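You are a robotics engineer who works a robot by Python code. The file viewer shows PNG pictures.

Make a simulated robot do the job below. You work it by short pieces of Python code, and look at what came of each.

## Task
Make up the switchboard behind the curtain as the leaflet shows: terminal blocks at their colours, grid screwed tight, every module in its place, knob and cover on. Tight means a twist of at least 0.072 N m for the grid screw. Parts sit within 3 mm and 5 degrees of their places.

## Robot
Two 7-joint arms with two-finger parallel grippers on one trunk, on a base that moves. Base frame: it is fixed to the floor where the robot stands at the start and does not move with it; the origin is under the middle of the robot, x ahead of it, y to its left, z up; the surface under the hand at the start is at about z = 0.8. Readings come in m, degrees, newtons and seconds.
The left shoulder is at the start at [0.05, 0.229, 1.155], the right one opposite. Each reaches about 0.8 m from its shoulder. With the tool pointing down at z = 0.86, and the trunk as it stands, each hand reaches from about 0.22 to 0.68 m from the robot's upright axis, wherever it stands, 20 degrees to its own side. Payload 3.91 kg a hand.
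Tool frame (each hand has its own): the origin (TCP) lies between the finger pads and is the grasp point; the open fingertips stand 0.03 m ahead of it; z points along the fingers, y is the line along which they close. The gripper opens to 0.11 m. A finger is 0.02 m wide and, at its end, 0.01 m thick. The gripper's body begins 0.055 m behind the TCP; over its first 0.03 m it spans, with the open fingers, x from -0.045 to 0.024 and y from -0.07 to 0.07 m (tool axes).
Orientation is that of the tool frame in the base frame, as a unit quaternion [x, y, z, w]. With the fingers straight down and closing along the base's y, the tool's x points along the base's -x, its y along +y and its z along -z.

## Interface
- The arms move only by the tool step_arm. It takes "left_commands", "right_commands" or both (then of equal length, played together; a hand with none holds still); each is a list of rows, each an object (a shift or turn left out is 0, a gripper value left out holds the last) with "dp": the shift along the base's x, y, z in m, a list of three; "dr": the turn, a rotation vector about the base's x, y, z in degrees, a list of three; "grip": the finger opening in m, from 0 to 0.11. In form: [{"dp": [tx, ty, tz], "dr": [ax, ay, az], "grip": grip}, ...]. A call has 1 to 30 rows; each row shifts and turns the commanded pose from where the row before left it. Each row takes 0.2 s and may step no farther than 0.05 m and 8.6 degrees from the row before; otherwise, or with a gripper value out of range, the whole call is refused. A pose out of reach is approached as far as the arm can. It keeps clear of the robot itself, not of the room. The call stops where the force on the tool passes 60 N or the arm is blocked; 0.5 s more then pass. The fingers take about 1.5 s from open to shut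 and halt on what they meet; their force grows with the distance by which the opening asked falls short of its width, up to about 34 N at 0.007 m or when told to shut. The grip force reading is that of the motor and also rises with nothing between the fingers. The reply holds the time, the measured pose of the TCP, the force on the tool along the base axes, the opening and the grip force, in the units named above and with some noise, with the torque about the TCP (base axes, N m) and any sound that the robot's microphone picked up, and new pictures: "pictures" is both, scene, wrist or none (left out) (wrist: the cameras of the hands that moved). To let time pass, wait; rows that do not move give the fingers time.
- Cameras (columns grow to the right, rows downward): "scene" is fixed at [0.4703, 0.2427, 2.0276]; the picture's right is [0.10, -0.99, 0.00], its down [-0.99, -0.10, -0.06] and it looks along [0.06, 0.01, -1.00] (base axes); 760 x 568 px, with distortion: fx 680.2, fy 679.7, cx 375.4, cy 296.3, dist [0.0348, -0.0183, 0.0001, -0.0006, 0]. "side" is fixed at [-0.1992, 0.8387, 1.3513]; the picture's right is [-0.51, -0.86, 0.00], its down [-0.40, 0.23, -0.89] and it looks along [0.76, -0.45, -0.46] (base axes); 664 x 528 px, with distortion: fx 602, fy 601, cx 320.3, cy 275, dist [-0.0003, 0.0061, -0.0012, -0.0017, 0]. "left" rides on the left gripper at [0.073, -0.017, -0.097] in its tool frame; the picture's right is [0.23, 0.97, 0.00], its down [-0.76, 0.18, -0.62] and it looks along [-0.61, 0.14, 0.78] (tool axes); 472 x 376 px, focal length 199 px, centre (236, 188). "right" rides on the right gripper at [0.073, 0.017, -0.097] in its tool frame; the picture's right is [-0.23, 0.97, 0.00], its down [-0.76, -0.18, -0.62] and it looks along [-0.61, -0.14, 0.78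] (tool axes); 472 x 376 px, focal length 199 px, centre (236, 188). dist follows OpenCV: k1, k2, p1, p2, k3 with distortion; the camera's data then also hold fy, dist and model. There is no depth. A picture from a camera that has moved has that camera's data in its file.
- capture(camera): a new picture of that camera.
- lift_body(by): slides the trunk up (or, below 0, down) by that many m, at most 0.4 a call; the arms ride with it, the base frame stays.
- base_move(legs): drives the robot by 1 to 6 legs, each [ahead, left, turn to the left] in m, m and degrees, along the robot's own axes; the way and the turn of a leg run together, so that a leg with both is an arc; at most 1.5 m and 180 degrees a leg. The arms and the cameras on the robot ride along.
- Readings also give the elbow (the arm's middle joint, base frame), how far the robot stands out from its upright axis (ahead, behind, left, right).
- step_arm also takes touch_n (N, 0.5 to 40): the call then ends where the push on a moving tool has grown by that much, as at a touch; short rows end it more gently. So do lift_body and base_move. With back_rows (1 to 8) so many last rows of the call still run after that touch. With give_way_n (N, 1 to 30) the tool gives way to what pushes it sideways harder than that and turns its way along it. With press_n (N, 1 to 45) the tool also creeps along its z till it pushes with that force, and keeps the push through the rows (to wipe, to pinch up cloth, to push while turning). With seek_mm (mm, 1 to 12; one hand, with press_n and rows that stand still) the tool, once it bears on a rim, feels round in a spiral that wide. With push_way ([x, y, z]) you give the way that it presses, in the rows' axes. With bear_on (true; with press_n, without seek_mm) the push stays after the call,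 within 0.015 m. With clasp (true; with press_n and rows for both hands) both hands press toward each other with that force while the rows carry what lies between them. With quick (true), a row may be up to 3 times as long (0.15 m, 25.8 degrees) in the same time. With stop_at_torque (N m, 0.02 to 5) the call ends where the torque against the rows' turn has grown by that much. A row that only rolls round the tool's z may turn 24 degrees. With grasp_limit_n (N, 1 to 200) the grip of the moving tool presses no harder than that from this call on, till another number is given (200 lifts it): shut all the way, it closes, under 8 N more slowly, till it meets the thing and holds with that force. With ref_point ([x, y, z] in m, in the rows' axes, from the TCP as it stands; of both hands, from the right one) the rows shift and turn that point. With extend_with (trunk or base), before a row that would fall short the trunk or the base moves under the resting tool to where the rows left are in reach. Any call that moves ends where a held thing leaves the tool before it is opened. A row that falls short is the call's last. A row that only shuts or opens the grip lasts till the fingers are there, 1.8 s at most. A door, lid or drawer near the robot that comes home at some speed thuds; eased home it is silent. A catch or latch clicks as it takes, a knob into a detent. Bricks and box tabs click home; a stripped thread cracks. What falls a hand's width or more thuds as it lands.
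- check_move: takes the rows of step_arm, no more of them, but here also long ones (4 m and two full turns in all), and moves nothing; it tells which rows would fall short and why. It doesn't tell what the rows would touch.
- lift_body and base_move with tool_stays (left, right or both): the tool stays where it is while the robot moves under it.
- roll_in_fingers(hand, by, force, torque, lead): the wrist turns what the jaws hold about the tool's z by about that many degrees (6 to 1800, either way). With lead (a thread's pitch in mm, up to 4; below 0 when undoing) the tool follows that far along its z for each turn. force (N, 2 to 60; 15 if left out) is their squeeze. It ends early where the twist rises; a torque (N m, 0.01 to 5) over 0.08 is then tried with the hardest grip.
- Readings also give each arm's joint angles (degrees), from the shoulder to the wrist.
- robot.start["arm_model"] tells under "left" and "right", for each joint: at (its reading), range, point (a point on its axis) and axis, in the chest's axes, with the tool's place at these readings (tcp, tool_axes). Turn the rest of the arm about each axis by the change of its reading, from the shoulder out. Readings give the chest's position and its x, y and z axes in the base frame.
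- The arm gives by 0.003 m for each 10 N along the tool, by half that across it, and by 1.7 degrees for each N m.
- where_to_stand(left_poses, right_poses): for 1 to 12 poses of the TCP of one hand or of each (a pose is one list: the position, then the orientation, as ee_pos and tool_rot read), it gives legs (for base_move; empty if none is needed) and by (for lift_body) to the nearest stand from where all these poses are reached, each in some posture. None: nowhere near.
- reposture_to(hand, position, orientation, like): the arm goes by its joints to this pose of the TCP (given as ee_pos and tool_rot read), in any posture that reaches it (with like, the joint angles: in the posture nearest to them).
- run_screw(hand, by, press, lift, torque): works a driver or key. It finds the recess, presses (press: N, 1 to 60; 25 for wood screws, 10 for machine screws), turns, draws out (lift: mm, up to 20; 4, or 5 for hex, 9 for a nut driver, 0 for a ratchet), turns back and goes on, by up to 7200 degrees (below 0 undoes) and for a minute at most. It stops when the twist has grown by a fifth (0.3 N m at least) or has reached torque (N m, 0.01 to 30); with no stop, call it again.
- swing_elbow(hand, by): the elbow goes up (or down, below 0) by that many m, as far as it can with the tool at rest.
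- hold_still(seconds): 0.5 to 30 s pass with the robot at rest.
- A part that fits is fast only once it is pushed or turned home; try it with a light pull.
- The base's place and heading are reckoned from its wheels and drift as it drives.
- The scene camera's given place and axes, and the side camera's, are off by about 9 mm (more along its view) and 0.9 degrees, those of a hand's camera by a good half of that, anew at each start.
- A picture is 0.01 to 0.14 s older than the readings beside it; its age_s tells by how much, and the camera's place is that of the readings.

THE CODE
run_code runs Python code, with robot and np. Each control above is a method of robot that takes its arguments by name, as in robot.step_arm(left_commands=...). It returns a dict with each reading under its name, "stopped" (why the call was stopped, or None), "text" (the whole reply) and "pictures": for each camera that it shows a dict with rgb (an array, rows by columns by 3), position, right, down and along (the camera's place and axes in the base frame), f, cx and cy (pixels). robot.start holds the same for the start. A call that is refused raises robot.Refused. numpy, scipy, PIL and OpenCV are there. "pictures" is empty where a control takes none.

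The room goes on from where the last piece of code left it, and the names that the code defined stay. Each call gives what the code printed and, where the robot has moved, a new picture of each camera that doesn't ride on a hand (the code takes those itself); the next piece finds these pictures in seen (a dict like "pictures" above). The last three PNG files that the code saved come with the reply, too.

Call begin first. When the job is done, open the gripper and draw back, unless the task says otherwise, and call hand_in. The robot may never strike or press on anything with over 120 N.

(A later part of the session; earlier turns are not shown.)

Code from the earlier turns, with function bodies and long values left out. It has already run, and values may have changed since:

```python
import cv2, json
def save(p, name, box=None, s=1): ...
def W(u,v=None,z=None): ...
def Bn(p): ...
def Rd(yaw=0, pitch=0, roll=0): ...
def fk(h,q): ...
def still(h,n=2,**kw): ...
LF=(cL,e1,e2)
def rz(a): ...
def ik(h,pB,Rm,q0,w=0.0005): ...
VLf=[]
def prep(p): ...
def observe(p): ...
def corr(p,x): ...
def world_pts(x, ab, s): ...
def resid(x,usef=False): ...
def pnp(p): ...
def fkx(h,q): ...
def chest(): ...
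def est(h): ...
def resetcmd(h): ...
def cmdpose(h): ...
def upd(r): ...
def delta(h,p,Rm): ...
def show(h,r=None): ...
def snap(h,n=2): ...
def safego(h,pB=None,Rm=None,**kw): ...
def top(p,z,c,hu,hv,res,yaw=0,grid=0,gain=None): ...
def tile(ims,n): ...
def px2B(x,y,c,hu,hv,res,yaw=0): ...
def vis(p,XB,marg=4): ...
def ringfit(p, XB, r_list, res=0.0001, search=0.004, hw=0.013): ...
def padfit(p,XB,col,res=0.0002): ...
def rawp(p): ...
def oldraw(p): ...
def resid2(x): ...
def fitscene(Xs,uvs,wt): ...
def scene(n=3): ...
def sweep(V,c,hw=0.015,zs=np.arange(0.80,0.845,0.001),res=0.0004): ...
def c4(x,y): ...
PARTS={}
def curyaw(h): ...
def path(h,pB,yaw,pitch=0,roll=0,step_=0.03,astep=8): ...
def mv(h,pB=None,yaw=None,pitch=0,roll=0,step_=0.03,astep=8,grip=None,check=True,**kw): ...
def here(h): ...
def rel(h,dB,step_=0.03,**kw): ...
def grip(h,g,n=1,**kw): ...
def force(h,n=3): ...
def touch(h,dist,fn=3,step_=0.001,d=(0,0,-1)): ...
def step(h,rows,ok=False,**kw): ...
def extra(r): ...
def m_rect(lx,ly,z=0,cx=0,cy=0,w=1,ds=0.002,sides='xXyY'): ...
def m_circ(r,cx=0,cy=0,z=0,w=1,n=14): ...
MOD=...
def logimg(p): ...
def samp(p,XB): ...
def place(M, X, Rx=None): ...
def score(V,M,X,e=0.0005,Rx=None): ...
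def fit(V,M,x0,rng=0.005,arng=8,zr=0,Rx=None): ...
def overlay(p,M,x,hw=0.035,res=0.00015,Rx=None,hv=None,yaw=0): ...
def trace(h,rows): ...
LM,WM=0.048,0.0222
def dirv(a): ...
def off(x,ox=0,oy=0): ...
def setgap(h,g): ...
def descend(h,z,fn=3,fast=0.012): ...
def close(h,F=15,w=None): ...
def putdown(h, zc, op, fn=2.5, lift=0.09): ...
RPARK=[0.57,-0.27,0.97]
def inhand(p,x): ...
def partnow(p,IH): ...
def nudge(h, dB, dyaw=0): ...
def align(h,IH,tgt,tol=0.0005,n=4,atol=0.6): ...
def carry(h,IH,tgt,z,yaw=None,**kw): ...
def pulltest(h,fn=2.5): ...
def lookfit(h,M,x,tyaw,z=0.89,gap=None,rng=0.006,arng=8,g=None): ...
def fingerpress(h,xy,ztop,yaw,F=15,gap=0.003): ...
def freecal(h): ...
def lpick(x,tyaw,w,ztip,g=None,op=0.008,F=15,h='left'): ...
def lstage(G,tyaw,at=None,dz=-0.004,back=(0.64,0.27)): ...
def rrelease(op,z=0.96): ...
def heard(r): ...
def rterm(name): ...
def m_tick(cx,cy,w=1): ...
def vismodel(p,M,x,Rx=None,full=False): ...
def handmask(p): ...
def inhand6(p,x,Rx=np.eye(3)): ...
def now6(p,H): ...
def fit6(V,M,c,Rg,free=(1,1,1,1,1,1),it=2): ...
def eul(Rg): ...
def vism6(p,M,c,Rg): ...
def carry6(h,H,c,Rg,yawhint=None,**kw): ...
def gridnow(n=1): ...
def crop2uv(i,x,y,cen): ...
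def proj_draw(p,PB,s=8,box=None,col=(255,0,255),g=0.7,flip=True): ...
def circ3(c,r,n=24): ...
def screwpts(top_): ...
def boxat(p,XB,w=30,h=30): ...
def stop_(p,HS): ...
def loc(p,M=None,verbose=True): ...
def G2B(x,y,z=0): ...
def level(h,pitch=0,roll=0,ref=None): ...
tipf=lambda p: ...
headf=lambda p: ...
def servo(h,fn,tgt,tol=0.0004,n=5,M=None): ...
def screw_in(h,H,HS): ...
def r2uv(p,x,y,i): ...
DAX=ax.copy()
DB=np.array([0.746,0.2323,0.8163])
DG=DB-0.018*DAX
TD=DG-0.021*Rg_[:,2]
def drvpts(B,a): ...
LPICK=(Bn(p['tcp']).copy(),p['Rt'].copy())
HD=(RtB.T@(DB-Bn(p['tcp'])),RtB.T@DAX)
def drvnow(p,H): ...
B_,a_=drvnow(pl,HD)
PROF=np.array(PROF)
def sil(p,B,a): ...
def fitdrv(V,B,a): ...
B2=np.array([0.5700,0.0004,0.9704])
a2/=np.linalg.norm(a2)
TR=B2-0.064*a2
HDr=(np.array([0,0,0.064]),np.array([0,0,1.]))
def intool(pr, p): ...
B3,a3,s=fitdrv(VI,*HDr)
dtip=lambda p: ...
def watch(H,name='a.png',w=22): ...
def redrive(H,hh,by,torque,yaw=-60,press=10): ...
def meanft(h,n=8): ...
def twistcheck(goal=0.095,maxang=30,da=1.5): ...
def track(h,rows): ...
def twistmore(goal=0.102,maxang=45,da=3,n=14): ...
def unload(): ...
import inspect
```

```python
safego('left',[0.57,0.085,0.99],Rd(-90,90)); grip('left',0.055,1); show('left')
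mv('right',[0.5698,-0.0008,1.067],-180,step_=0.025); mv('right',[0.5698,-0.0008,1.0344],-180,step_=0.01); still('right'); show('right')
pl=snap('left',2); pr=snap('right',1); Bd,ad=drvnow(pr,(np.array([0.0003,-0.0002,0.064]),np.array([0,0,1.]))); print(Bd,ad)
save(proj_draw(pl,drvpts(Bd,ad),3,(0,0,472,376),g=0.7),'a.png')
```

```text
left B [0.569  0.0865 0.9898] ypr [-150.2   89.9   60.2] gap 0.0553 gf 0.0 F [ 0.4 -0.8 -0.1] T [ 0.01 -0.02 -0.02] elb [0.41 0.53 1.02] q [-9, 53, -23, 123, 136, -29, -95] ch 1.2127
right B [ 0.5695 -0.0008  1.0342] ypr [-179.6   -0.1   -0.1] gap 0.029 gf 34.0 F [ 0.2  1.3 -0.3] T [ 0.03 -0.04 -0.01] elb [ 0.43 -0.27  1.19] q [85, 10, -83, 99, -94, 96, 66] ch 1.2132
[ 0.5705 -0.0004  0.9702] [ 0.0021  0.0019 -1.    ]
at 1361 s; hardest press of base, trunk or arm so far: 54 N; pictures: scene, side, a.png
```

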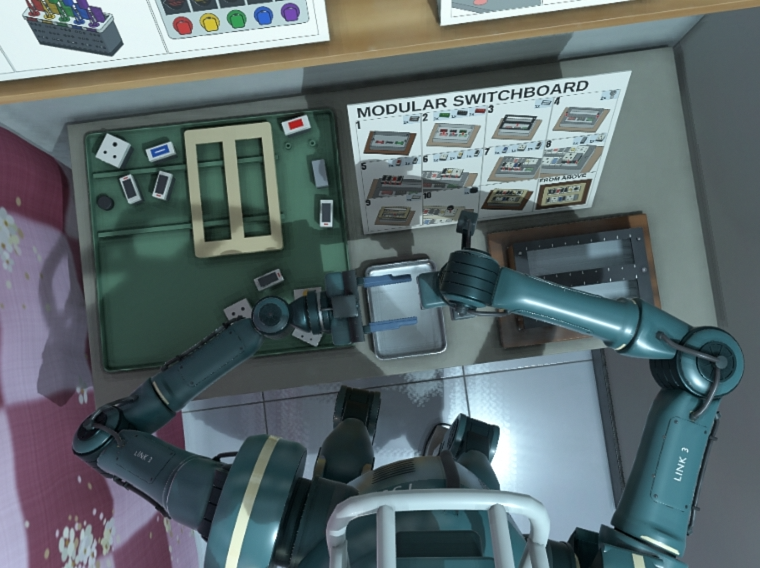

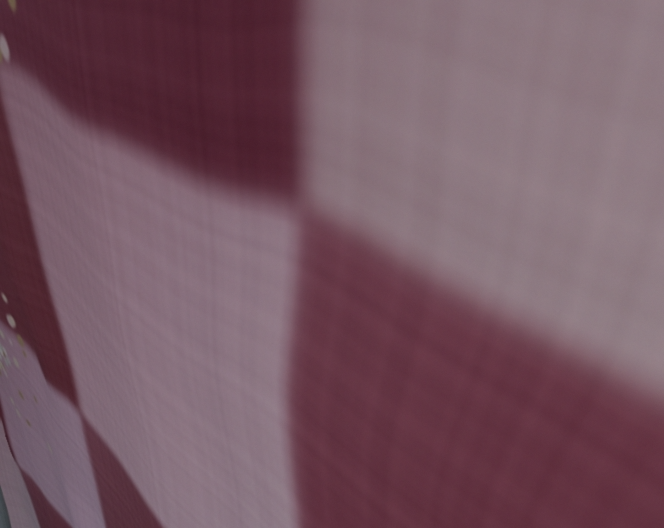

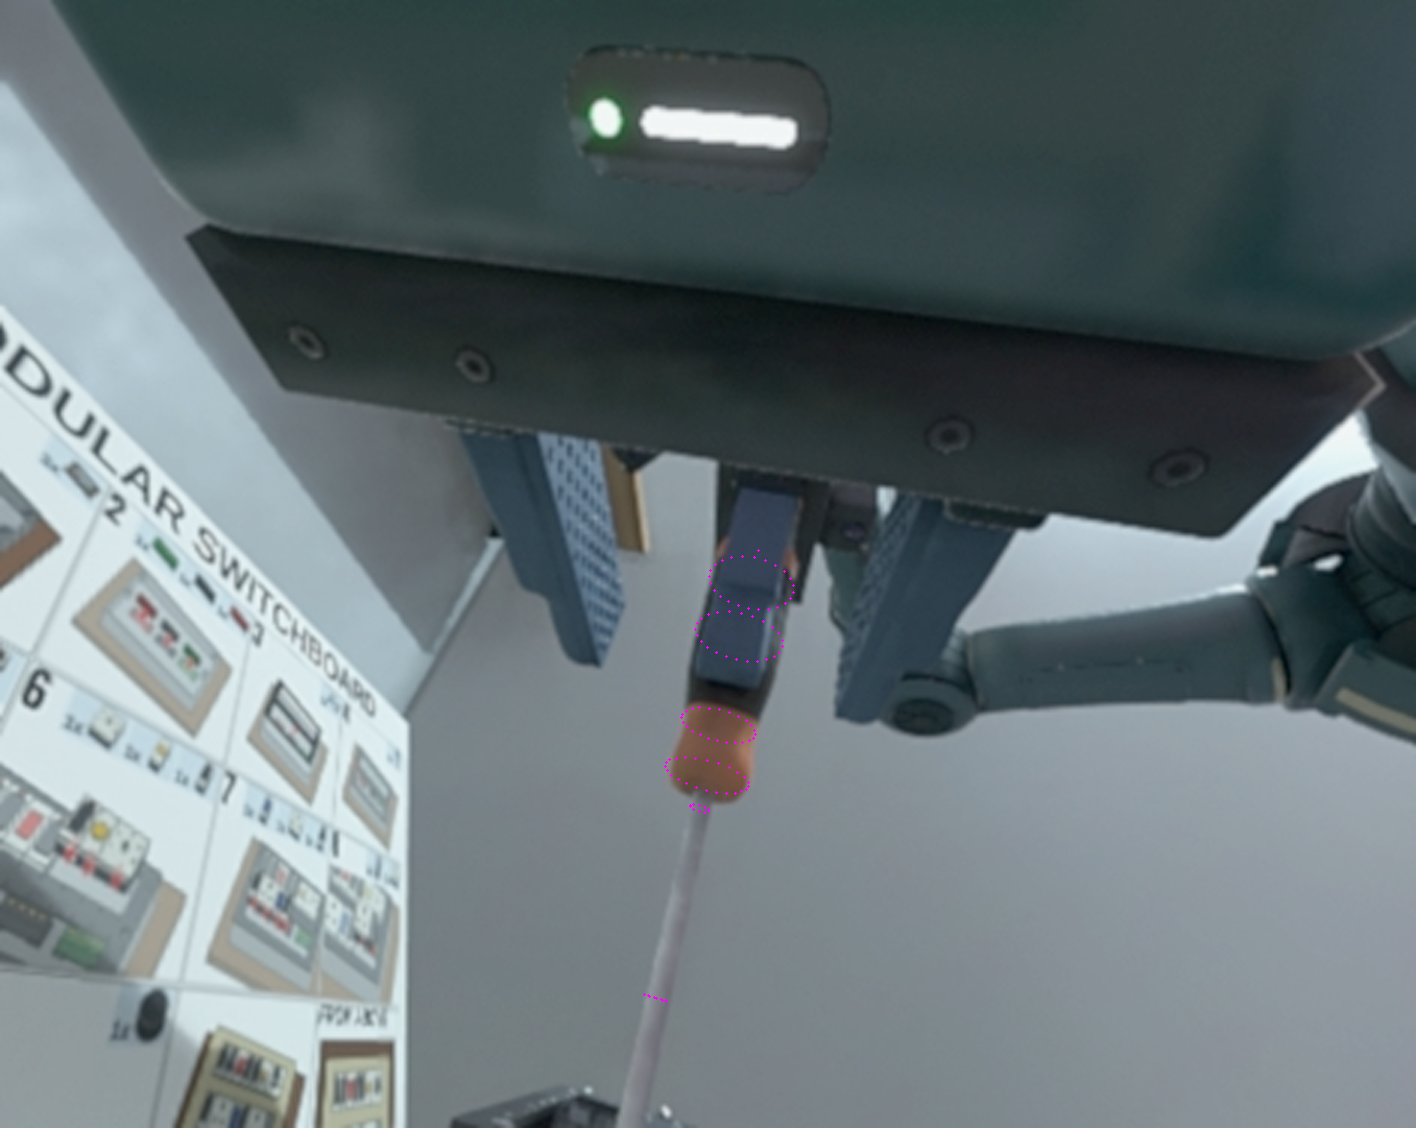

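```python
tgt=np.array([0.5698,0.0203,0.9885])
d=tgt-here('left'); rel('left',d*0.6,0.015); rel('left',tgt-here('left'),0.004,touch_n=3); still('left'); show('left')
pl=snap('left',2); pr=snap('right',1); Bd,ad=drvnow(pr,(np.array([0.0003,-0.0002,0.064]),np.array([0,0,1.]))); print(Bd,ad)
B4,a4,s4=fitdrv([pl],Bd,ad); print(B4,a4,s4,'in tool',pl['Rt'].T@(W(B4)-pl['tcp']))
save(proj_draw(pl,drvpts(Bd,ad),3,(0,0,472,376),g=0.7),'a.png')
```

```text
left B [0.5685 0.0212 0.9883] ypr [-124.    89.8   34. ] gap 0.0553 gf 0.0 F [-0.1 -0.1 -0.3] T [ 0.03  0.02 -0.03] elb [0.46 0.49 1.  ] q [8, 48, -41, 120, 128, -19, -87] ch 1.2129
[ 0.5705 -0.0004  0.9705] [ 0.0021  0.0019 -1.    ]
[ 0.5697 -0.0003  0.9705] [-0.0042  0.0261 -0.9997] 1.3365551443660961 in tool [0.0175 0.0012 0.0213]
at 1364 s; hardest press of base, trunk or arm so far: 54 N; pictures: scene, side, a.png
```

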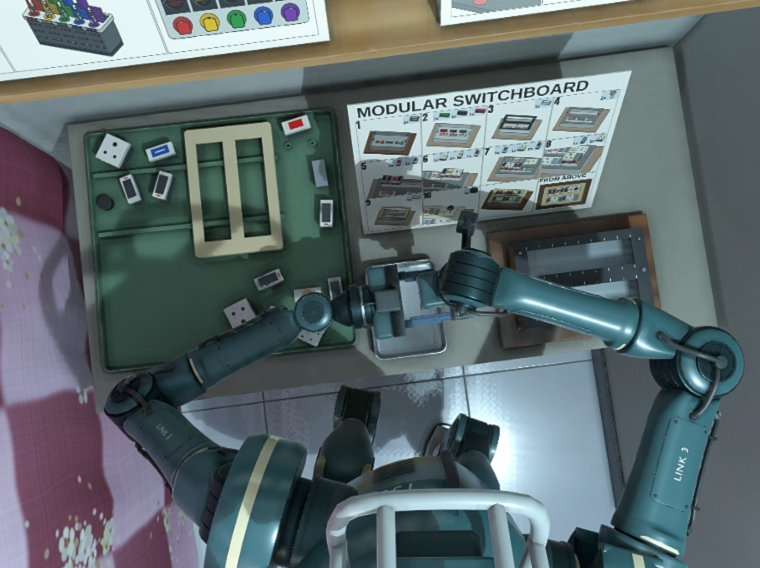

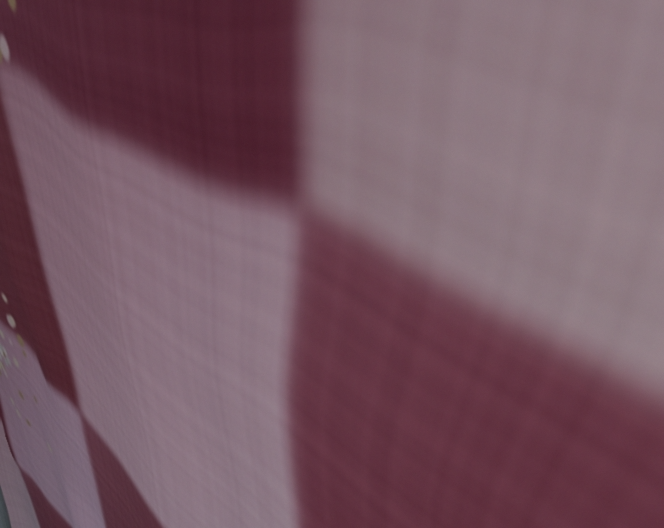

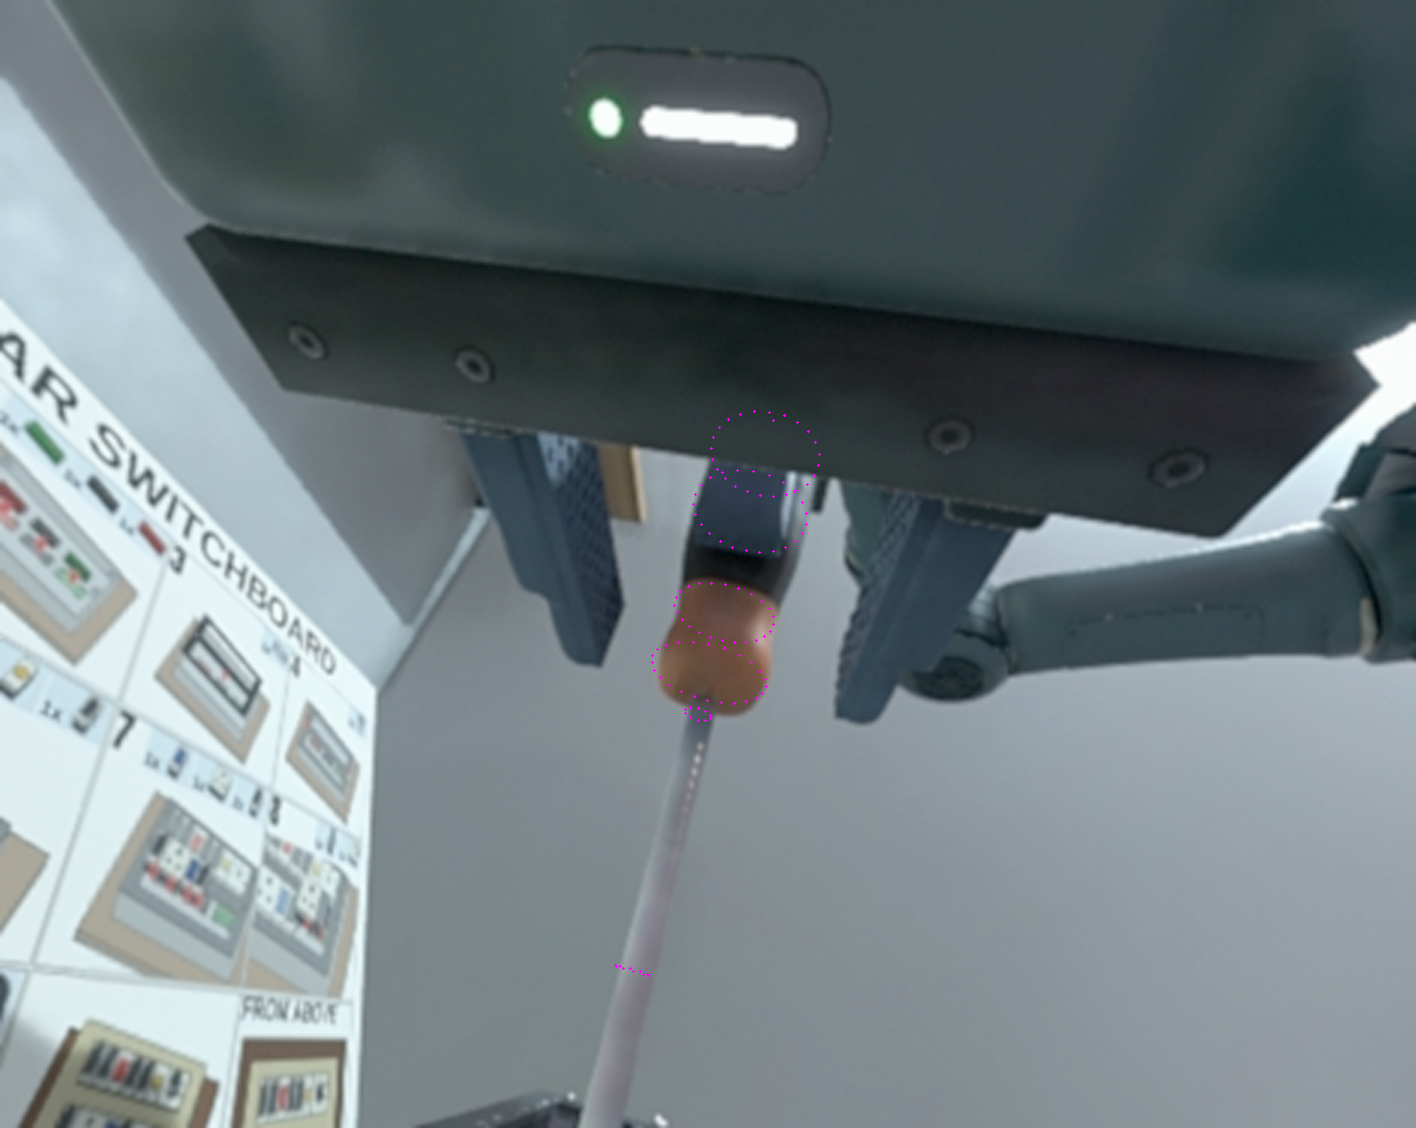

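```python
rel('left',[0.0008,-0.0005,0],0.002); still('left')
g=close('left',200,0.027); show('left'); show('right')
grip('right',0.05,1); rel('right',[0,0,0.02],0.005,touch_n=3); rel('right',[0,0,0.07],0.02); show('right')
pl=snap('left',2); Bd,ad=drvnow(pl,HD); B4,a4,s4=fitdrv([pl],Bd,ad); print(B4,a4,s4,'in tool',pl['Rt'].T@(W(B4)-pl['tcp']),pl['Rt'].T@W(a4))
save(proj_draw(pl,drvpts(Bd,ad),3,(0,0,472,376),g=0.7),'a.png')
```

```text
closed gap 0.0265 gf 33.6 F [-0.  -0.1  0.2]
left B [0.5694 0.0214 0.9883] ypr [-120.1   89.9   30.1] gap 0.0265 gf 33.6 F [ 0.1 -0.3  0.2] T [0. 0. 0.] elb [0.46 0.49 1.  ] q [8, 48, -41, 120, 128, -19, -87] ch 1.2129
right B [ 0.5696 -0.0008  1.0346] ypr [-179.6   -0.1   -0.1] gap 0.029 gf 34.0 F [ 0.7  0.1 -0.6] T [0.01 0.02 0.  ] elb [ 0.43 -0.27  1.19] q [85, 10, -83, 99, -94, 96, 66] ch 1.2129
right B [ 0.5702 -0.0024  1.1256] ypr [-179.6   -0.1   -0.1] gap 0.0497 gf 0.0 F [ 0.4  0.1 -0.2] T [-0.01  0.02  0.  ] elb [ 0.43 -0.26  1.26] q [99, 9, -81, 96, -80, 100, 65] ch 1.2108
[0.5696 0.0048 0.9709] [ 0.0124 -0.0285 -0.9995] 1.2397244771321614 in tool [ 0.0178 -0.0007  0.0165] [0.9995 0.0096 0.0302]
at 1370 s; hardest press of base, trunk or arm so far: 54 N; pictures: scene, side, a.png
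```

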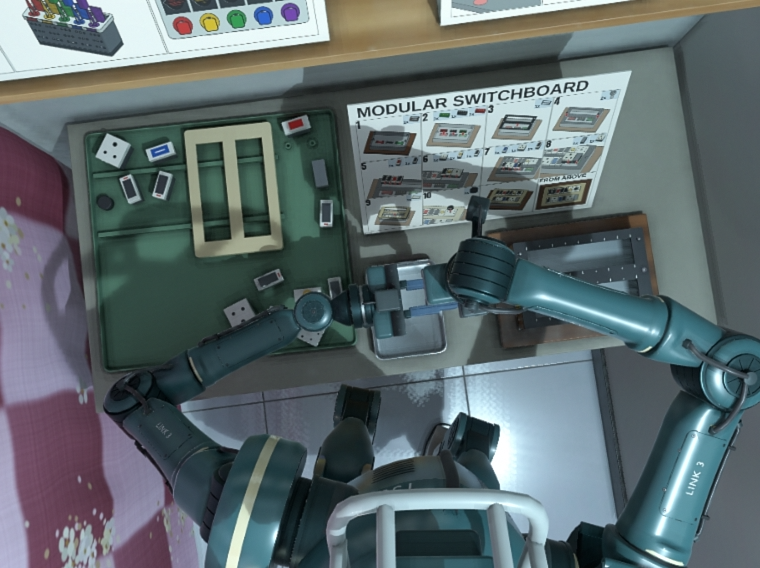

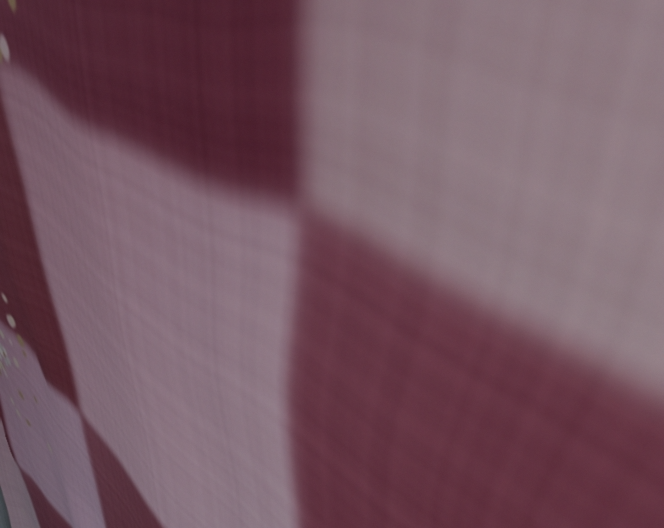

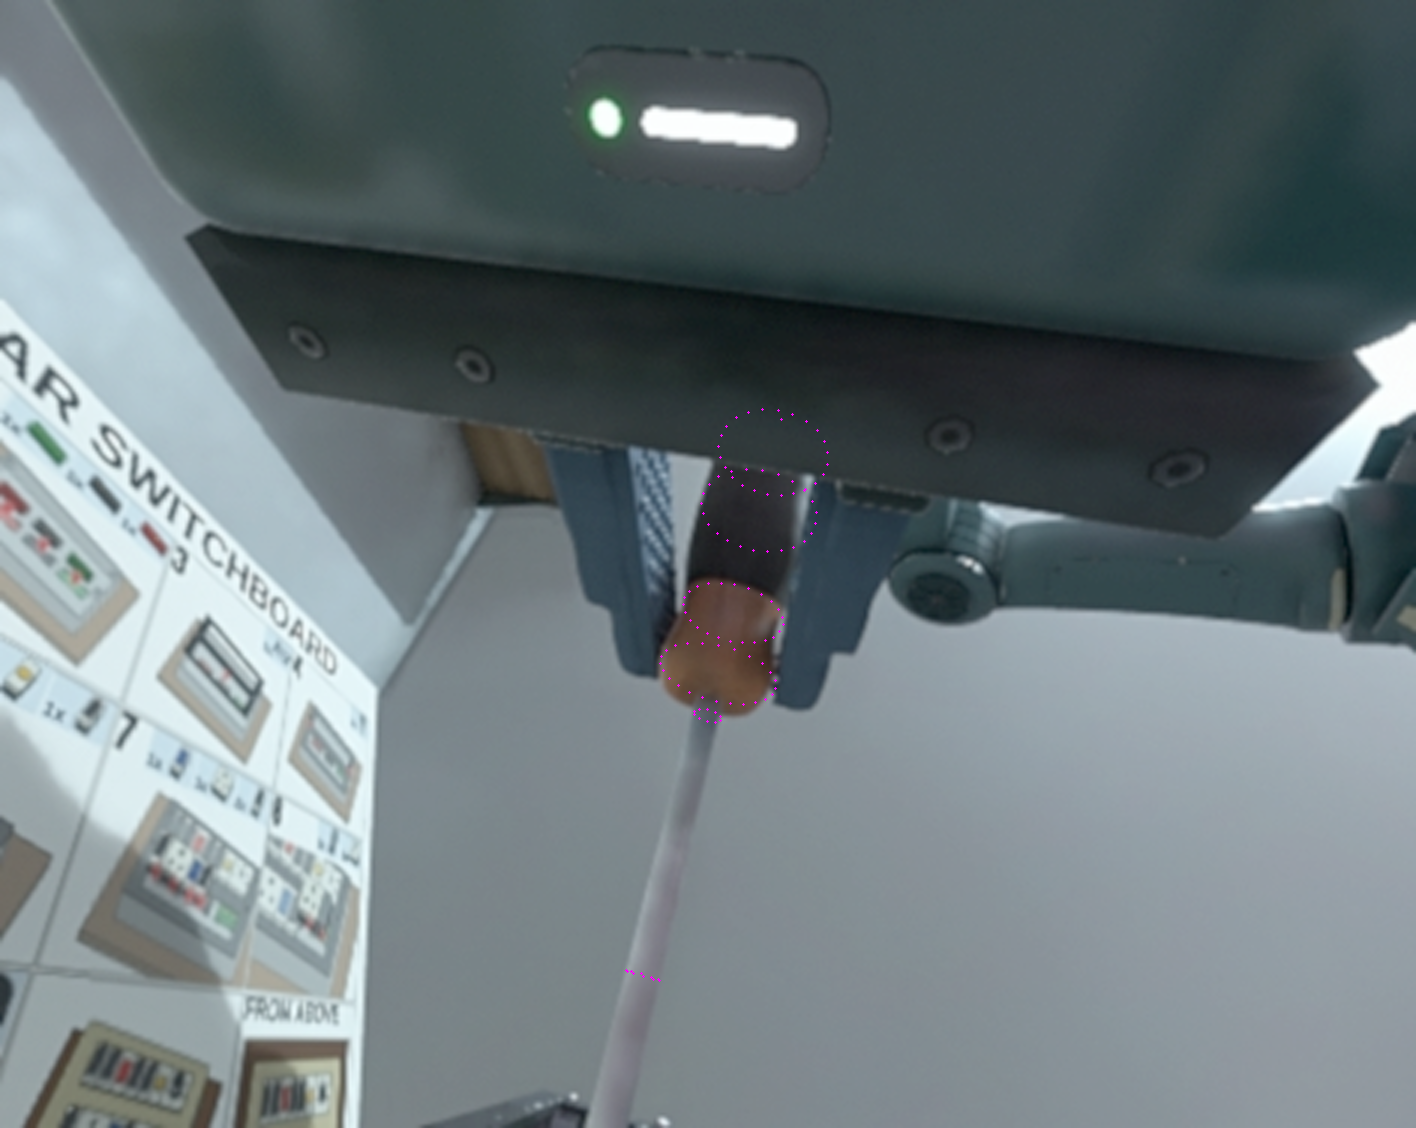

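```python
mv('right',[0.57,-0.12,1.12],-180,step_=0.025); mv('right',RPARK,-90,step_=0.025); show('right')
safego('left',[0.58,0.06,1.0],Rd(-90,60)); mv('left',[0.60,0.12,0.99],-90,0); mv('left',[0.65,0.22,0.98],-135); show('left')
mv('left',[0.7297,0.2331,0.93],-182.7,4.5); mv('left',[0.7297,0.2331,0.875],-182.7,4.5,step_=0.015); still('left'); show('left')
pl=snap('left',2); Bd,ad=drvnow(pl,HD); print(Bd,ad)
save(proj_draw(pl,np.vstack([drvpts(Bd,ad)]),3,(0,0,472,376),g=0.7),'a.png')
```

```text
right B [ 0.5698 -0.2708  0.9707] ypr [-90.   -0.1  -0.1] gap 0.0497 gf 0.0 F [ 0.2 -0.8 -0.4] T [ 0.    0.   -0.04] elb [ 0.3  -0.4   1.18] q [82, 45, -88, 95, -96, 87, -62] ch 1.2114
left B [0.6496 0.2219 0.9805] ypr [-134.9   -0.4    0.1] gap 0.0265 gf 34.7 F [-0.2  0.6 -1.5] T [-0.02  0.03 -0.03] elb [0.57 0.51 1.19] q [79, 67, -86, 123, 83, -87, -57] ch 1.2143
left B [0.7289 0.2333 0.8745] ypr [177.2   4.6  -0. ] gap 0.0265 gf 34.3 F [-0.3  0.7  0.1] T [-0.    0.03 -0.04] elb [0.59 0.47 1.16] q [72, 58, -93, 95, 83, -75, -123] ch 1.2136
[0.7448 0.2324 0.8526] [ 0.9952 -0.0538 -0.0814]
at 1383 s; hardest press of base, trunk or arm so far: 54 N; pictures: scene, side, a.png
```

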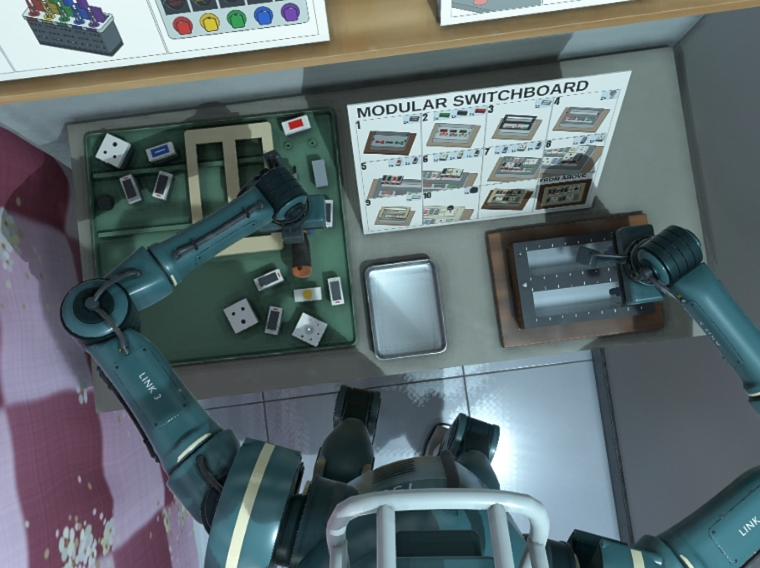

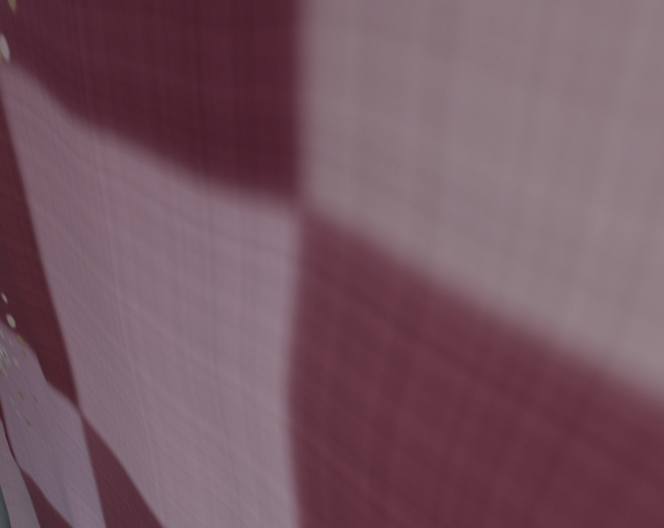

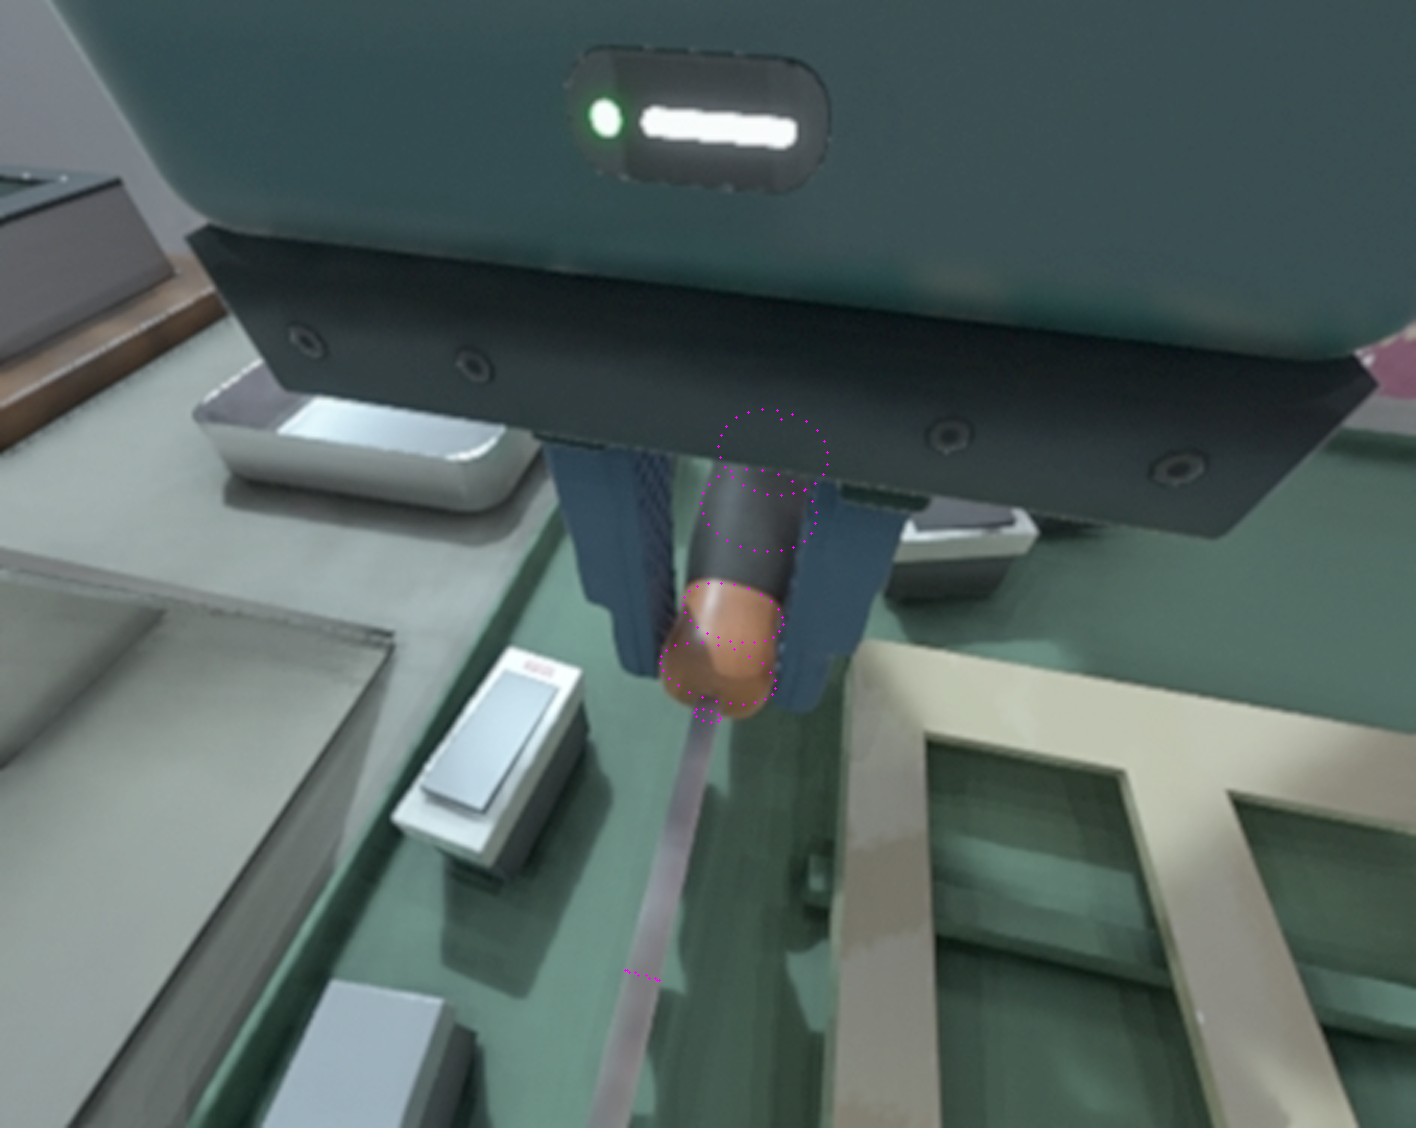

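```python
rel('left',[0.0008,0,0.852-here('left')[2]],0.005,touch_n=3); rel('left',[0,0,-0.008],0.002,touch_n=2.5)
st=touch('left',0.010,2.5,0.0007); show('left'); print(st)
if st:
    grip('left',0.035,3); rel('left',[0,0,0.03],0.004,touch_n=3); rel('left',[0,0,0.05],0.015); still('left')
    pl=snap('left',2); save(proj_draw(pl,drvpts(DB,DAX),3,(0,0,472,376),g=0.7),'a.png')
```

```text
>> stopped in row 13 (left hand): touch
left B [0.7287 0.2335 0.838 ] ypr [177.2   4.6  -0.1] gap 0.0265 gf 33.2 F [ 1.1 -0.2  1.5] T [-0.01  0.    0.02] elb [0.59 0.47 1.14] q [68, 56, -94, 91, 81, -71, -124] ch 1.2136
stopped in row 13 (left hand): the force on the tool changed by as much as was asked; the commanded pose now lies on the row's line, as far along as the tool got
at 1393 s; hardest press of base, trunk or arm so far: 54 N; pictures: scene, side, a.png
```

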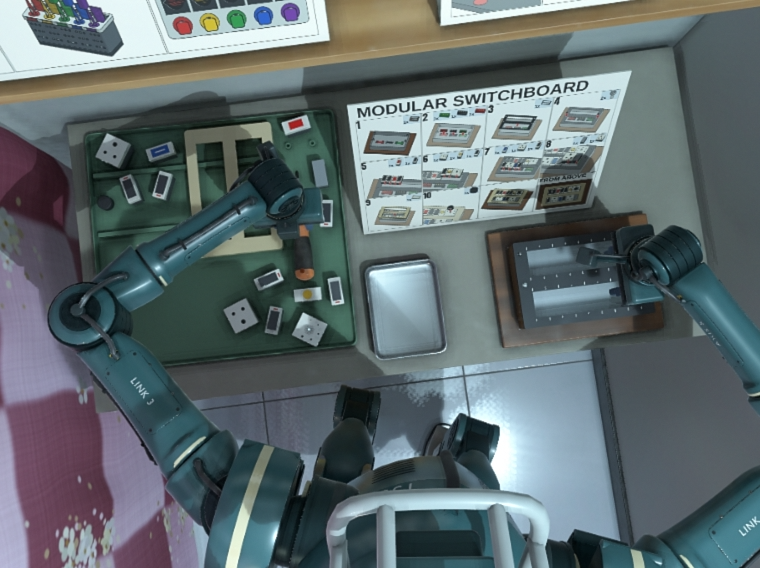

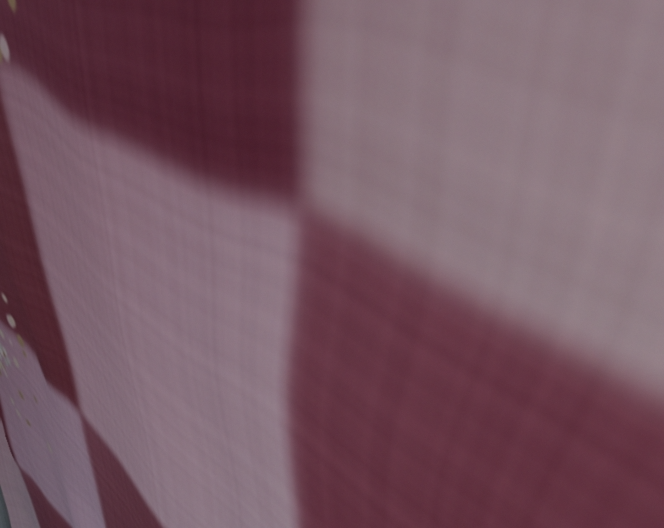

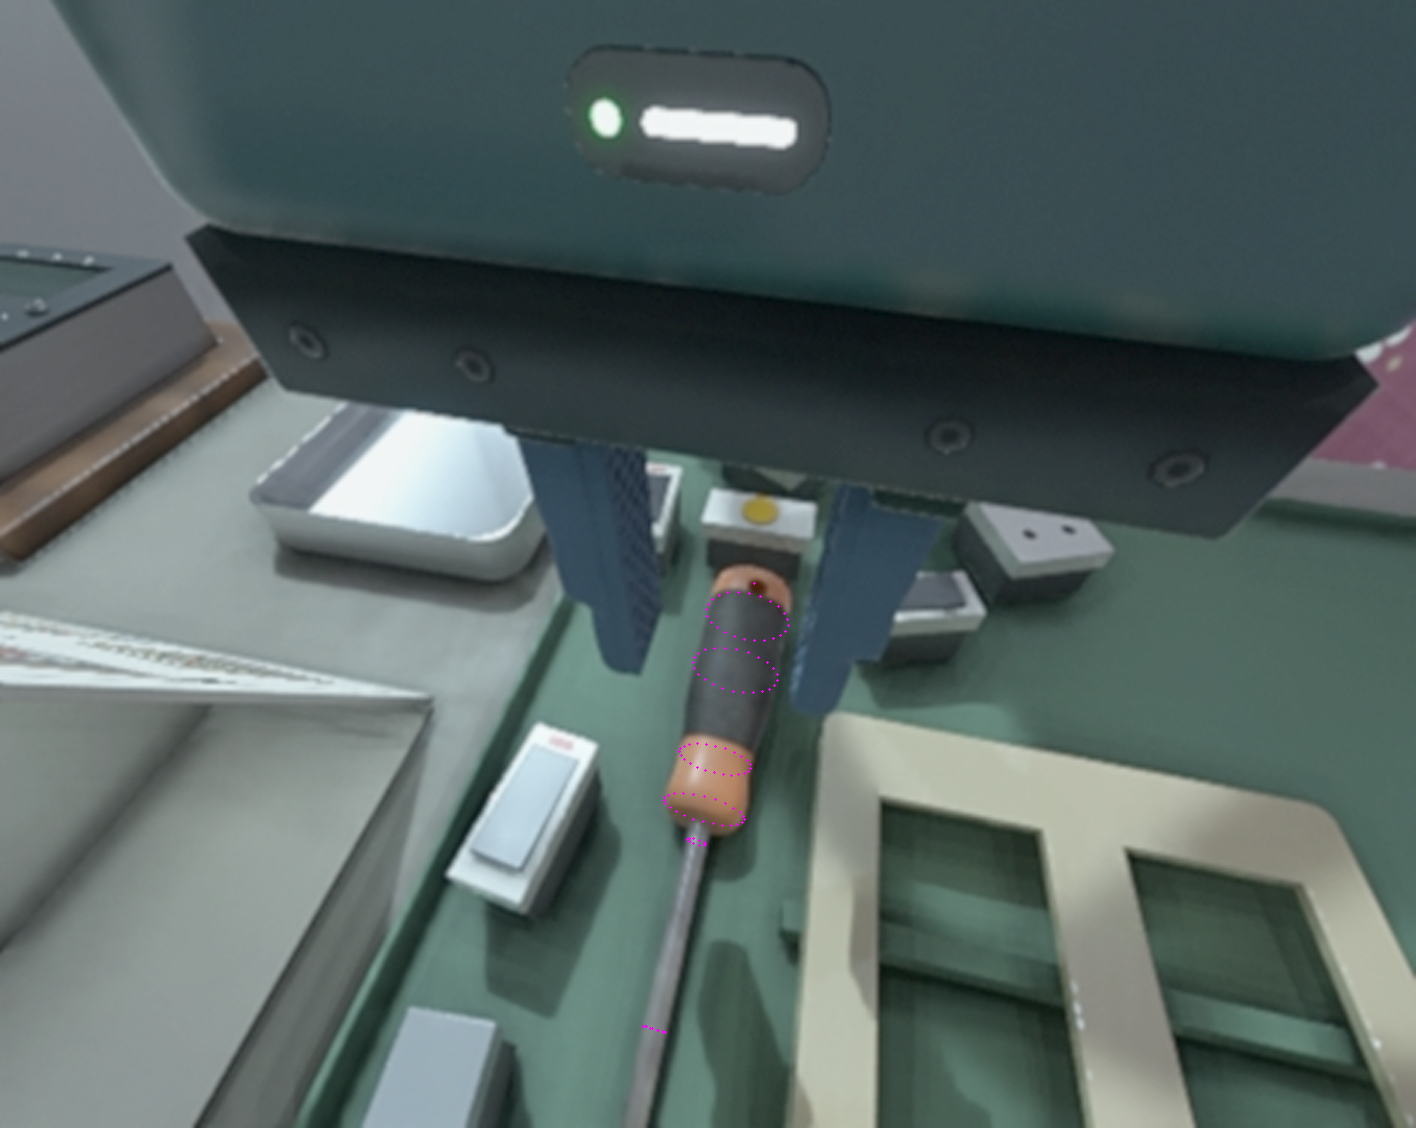

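```python
for k,m in MOD.items(): print(k,type(m),np.array(m).shape, np.round(np.array(m).min(0),4),np.round(np.array(m).max(0),4))
print(PARTS)
```

```text
term <class 'numpy.ndarray'> (112, 6) [-0.0078 -0.0217 -0.0005 -1.     -1.      0.4   ] [0.0078 0.0217 0.     1.     1.     1.5   ]
switch <class 'numpy.ndarray'> (136, 6) [-0.024  -0.0111  0.     -1.     -1.      0.3   ] [0.024  0.0111 0.002  1.     1.     1.    ]
socket <class 'numpy.ndarray'> (134, 6) [-0.024  -0.0223  0.     -1.     -1.      0.7   ] [0.024  0.0223 0.     1.     1.     2.    ]
yellow <class 'numpy.ndarray'> (94, 6) [-0.024  -0.0111  0.     -1.     -1.      1.    ] [0.024  0.0111 0.001  1.     1.     1.    ]
grey <class 'numpy.ndarray'> (70, 6) [-0.024  -0.0111  0.     -1.     -1.      1.    ] [0.024  0.0111 0.     1.     1.     1.    ]
red <class 'numpy.ndarray'> (110, 6) [-0.024  -0.0111  0.     -1.     -1.      1.    ] [0.024  0.0111 0.001  1.     1.     1.    ]
blue <class 'numpy.ndarray'> (118, 6) [-0.024  -0.0111  0.     -1.     -1.      1.    ] [0.024  0.0111 0.0005 1.     1.     1.    ]
reg <class 'numpy.ndarray'> (132, 6) [-0.024  -0.0223  0.     -1.     -1.      1.    ] [0.024  0.0223 0.     1.     1.     1.    ]
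grid <class 'numpy.ndarray'> (272, 6) [-0.0657 -0.1056  0.     -1.     -1.      1.    ] [0.0657 0.1056 0.     1.     1.     1.5   ]
{'sock1': array([0.9169, 0.549 , 0.836 ]), 'blue': array([0.9034, 0.4642, 0.837 ]), 'red': array([0.9211, 0.2162, 0.835 ]), 'screw1': array([0.8942, 0.2382, 0.811 ]), 'screw2': array([0.8938, 0.194 , 0.811 ]), 'grey': array([0.8254, 0.1849, 0.839 ]), 'swA': array([0.8445, 0.527 , 0.837 ]), 'swB': array([0.8423, 0.4691, 0.837 ]), 'knob': array([0.834 , 0.5883, 0.8   ]), 'swC': array([0.7516, 0.1823, 0.839 ]), 'swD': array([0.6465, 0.3007, 0.837 ]), 'swE': array([0.6109, 0.1844, 0.835 ]), 'swF': array([0.5738, 0.2999, 0.837 ]), 'yellow': array([0.6115, 0.2349, 0.834 ]), 'reg': array([0.5494, 0.2405, 0.822 ]), 'sock2': array([0.6094, 0.3801, 0.837 ]), 'tblack': array([0.6706, 0.3792, 0.825 ]), 'tred': array([0.5413, 0.4034, 0.824 ]), 'tgreen': array([0.5331, 0.4757, 0.82  ]), 'gridfar': array([0.7851, 0.5128, 0.821 ]), 'gridnear': array([0.5802, 0.5182, 0.809 ]), 'gridfar2': array([0.7862, 0.5673, 0.822 ]), 'gridnear2': array([0.5818, 0.5733, 0.808 ]), 'gridmid': array([0.6828, 0.5151, 0.815 ]), 'covnear': array([0.7286, 0.3588, 0.83  ]), 'covfar': array([0.9054, 0.3517, 0.84  ]), 'drv': array([0.6558, 0.2372, 0.835 ]), 's1 top': array([0.8924, 0.2381, 0.8233]), 's2 top': array([0.8911, 0.1933, 0.8237]), 's1 sleeve': array([0.8925, 0.2377, 0.8092]), 's2 sleeve': array([0.8908, 0.1929, 0.8098]), 'dband': array([0.8326, 0.2283, 0.811 ]), 'dbase': array([0.747 , 0.2323, 0.8176]), 'dtip': array([0.8454, 0.2275, 0.8096])}
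at 1393 s; hardest press of base, trunk or arm so far: 54 N; pictures: none, as the robot has not moved
```

```python
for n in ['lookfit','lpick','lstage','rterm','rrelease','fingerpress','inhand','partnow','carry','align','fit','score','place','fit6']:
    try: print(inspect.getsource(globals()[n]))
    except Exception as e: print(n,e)
print(type(VLf),len(VLf), LF, LM if np.size(LM)<30 else np.shape(LM))
```

```text
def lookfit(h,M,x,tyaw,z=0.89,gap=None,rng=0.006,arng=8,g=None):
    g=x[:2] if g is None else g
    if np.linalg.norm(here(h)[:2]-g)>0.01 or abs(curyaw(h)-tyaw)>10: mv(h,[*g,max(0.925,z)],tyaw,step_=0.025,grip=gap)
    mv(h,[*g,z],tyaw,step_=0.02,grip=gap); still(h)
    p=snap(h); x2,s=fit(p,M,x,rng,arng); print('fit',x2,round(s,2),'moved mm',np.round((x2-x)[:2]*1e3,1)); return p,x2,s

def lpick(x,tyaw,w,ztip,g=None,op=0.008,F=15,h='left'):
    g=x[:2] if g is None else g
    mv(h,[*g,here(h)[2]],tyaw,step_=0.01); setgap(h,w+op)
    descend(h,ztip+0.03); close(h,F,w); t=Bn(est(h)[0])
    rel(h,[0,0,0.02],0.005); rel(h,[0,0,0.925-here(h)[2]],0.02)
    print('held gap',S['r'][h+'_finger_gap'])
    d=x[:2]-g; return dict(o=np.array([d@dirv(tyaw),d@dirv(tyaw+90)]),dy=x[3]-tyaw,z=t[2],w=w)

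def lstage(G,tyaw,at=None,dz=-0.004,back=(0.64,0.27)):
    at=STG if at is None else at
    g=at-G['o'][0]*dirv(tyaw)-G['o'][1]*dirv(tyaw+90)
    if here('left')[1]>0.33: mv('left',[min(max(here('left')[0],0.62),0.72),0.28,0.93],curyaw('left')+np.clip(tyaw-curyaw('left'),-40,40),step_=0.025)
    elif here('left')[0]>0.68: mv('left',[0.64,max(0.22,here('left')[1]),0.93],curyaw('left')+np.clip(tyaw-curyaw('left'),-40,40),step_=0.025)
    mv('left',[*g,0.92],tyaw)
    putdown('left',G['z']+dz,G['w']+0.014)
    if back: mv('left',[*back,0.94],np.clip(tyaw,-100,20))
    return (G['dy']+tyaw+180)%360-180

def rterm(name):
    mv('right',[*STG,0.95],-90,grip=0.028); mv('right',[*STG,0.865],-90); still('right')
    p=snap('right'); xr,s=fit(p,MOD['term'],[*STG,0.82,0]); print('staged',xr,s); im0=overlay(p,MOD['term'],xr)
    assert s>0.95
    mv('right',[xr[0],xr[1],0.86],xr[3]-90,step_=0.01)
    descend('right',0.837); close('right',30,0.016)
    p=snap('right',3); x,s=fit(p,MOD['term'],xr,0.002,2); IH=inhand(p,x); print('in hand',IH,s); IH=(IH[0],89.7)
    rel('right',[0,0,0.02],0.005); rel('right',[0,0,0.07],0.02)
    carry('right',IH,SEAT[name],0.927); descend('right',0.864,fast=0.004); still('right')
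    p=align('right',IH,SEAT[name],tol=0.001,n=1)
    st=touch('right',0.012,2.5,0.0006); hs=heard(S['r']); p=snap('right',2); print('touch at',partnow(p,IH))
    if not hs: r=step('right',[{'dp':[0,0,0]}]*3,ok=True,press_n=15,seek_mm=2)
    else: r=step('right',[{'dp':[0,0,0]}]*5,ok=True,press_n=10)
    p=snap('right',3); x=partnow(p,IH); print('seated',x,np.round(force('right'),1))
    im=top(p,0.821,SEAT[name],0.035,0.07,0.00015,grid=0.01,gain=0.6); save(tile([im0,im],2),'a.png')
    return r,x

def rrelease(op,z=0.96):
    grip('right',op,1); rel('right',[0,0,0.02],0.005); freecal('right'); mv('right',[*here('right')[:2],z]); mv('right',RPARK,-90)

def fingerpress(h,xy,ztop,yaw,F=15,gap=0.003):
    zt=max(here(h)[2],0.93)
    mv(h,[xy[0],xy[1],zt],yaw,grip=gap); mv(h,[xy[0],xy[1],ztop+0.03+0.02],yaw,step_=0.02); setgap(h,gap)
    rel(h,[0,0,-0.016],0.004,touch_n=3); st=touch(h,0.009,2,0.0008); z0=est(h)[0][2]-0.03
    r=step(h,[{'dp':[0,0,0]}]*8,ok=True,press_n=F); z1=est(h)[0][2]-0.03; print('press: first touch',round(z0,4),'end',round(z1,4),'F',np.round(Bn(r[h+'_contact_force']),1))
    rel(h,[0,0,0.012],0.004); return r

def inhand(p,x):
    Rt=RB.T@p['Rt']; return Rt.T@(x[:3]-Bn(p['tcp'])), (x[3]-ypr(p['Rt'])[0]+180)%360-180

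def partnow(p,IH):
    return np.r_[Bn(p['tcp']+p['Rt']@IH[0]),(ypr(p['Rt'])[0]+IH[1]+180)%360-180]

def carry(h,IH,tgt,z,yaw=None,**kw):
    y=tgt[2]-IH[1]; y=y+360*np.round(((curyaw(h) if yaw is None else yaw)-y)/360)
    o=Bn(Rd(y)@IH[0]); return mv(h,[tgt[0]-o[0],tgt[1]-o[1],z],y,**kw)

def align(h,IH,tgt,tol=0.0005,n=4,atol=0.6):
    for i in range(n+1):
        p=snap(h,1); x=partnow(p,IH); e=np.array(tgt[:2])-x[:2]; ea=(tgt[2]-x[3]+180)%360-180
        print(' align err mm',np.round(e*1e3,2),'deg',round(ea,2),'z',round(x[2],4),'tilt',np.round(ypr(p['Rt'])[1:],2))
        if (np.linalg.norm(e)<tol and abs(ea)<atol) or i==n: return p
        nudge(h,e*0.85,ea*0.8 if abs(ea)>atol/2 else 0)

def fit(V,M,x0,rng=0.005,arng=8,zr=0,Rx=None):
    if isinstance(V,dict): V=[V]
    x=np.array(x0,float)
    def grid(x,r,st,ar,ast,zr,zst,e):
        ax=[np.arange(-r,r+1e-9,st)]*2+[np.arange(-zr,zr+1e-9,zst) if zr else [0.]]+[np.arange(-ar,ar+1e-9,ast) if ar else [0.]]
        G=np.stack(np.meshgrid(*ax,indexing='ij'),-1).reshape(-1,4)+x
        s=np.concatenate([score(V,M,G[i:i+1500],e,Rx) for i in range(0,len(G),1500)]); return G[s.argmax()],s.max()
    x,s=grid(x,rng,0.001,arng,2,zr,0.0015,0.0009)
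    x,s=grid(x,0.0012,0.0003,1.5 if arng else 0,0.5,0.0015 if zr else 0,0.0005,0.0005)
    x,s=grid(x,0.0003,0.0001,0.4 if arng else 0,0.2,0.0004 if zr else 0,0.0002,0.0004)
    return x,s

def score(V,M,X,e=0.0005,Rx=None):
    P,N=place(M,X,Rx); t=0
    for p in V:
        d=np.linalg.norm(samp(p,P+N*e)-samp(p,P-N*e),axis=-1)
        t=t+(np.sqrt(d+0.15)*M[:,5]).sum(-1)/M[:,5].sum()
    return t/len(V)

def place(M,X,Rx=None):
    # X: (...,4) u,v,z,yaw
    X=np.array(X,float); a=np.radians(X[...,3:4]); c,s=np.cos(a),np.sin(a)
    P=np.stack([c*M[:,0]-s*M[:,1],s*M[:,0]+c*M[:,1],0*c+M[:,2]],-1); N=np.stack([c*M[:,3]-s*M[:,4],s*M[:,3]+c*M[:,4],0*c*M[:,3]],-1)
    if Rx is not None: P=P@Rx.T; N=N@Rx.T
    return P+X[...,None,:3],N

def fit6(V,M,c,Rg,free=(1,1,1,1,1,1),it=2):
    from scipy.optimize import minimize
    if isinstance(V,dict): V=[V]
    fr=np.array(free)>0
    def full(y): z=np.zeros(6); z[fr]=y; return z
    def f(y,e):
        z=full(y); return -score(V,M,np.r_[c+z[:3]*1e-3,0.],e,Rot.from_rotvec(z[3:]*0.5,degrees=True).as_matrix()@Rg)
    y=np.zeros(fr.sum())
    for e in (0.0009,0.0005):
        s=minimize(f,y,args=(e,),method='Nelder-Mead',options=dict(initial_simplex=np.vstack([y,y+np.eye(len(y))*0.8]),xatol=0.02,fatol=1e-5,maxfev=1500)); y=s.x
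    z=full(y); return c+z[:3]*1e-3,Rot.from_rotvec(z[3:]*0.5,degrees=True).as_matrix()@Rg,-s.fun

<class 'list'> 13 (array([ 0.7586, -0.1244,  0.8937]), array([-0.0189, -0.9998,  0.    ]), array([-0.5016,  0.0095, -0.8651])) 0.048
at 1393 s; hardest press of base, trunk or arm so far: 54 N; pictures: none, as the robot has not moved
```

```python
ims=[]
for i,p in enumerate(VLf):
    c=np.array(p['position']); a=np.array(p['along']); n=W(np.cross(LF[1],LF[2])); t=((W(LF[0])-c)@n)/(a@n); X=Bn(c+t*a)-LF[0]
    print(i,round(t,3),round(X@LF[1],3),round(X@LF[2],3))
    ims.append(cv2.resize(p['rgb'],None,fx=1,fy=1))
save(tile(ims,4),'a.png')
```

```text
0 0.289 -0.102 -0.14
1 0.247 -0.116 -0.121
2 0.28 -0.047 -0.114
3 0.278 -0.017 -0.079
4 0.272 -0.009 -0.039
5 0.226 -0.092 -0.114
6 0.269 -0.167 -0.112
7 0.26 -0.196 -0.067
8 0.267 -0.208 -0.018
9 0.228 -0.184 -0.077
10 0.242 -0.134 -0.115
11 0.227 -0.122 -0.123
12 0.288 -0.117 -0.137
at 1393 s; hardest press of base, trunk or arm so far: 54 N; pictures: a.png
```

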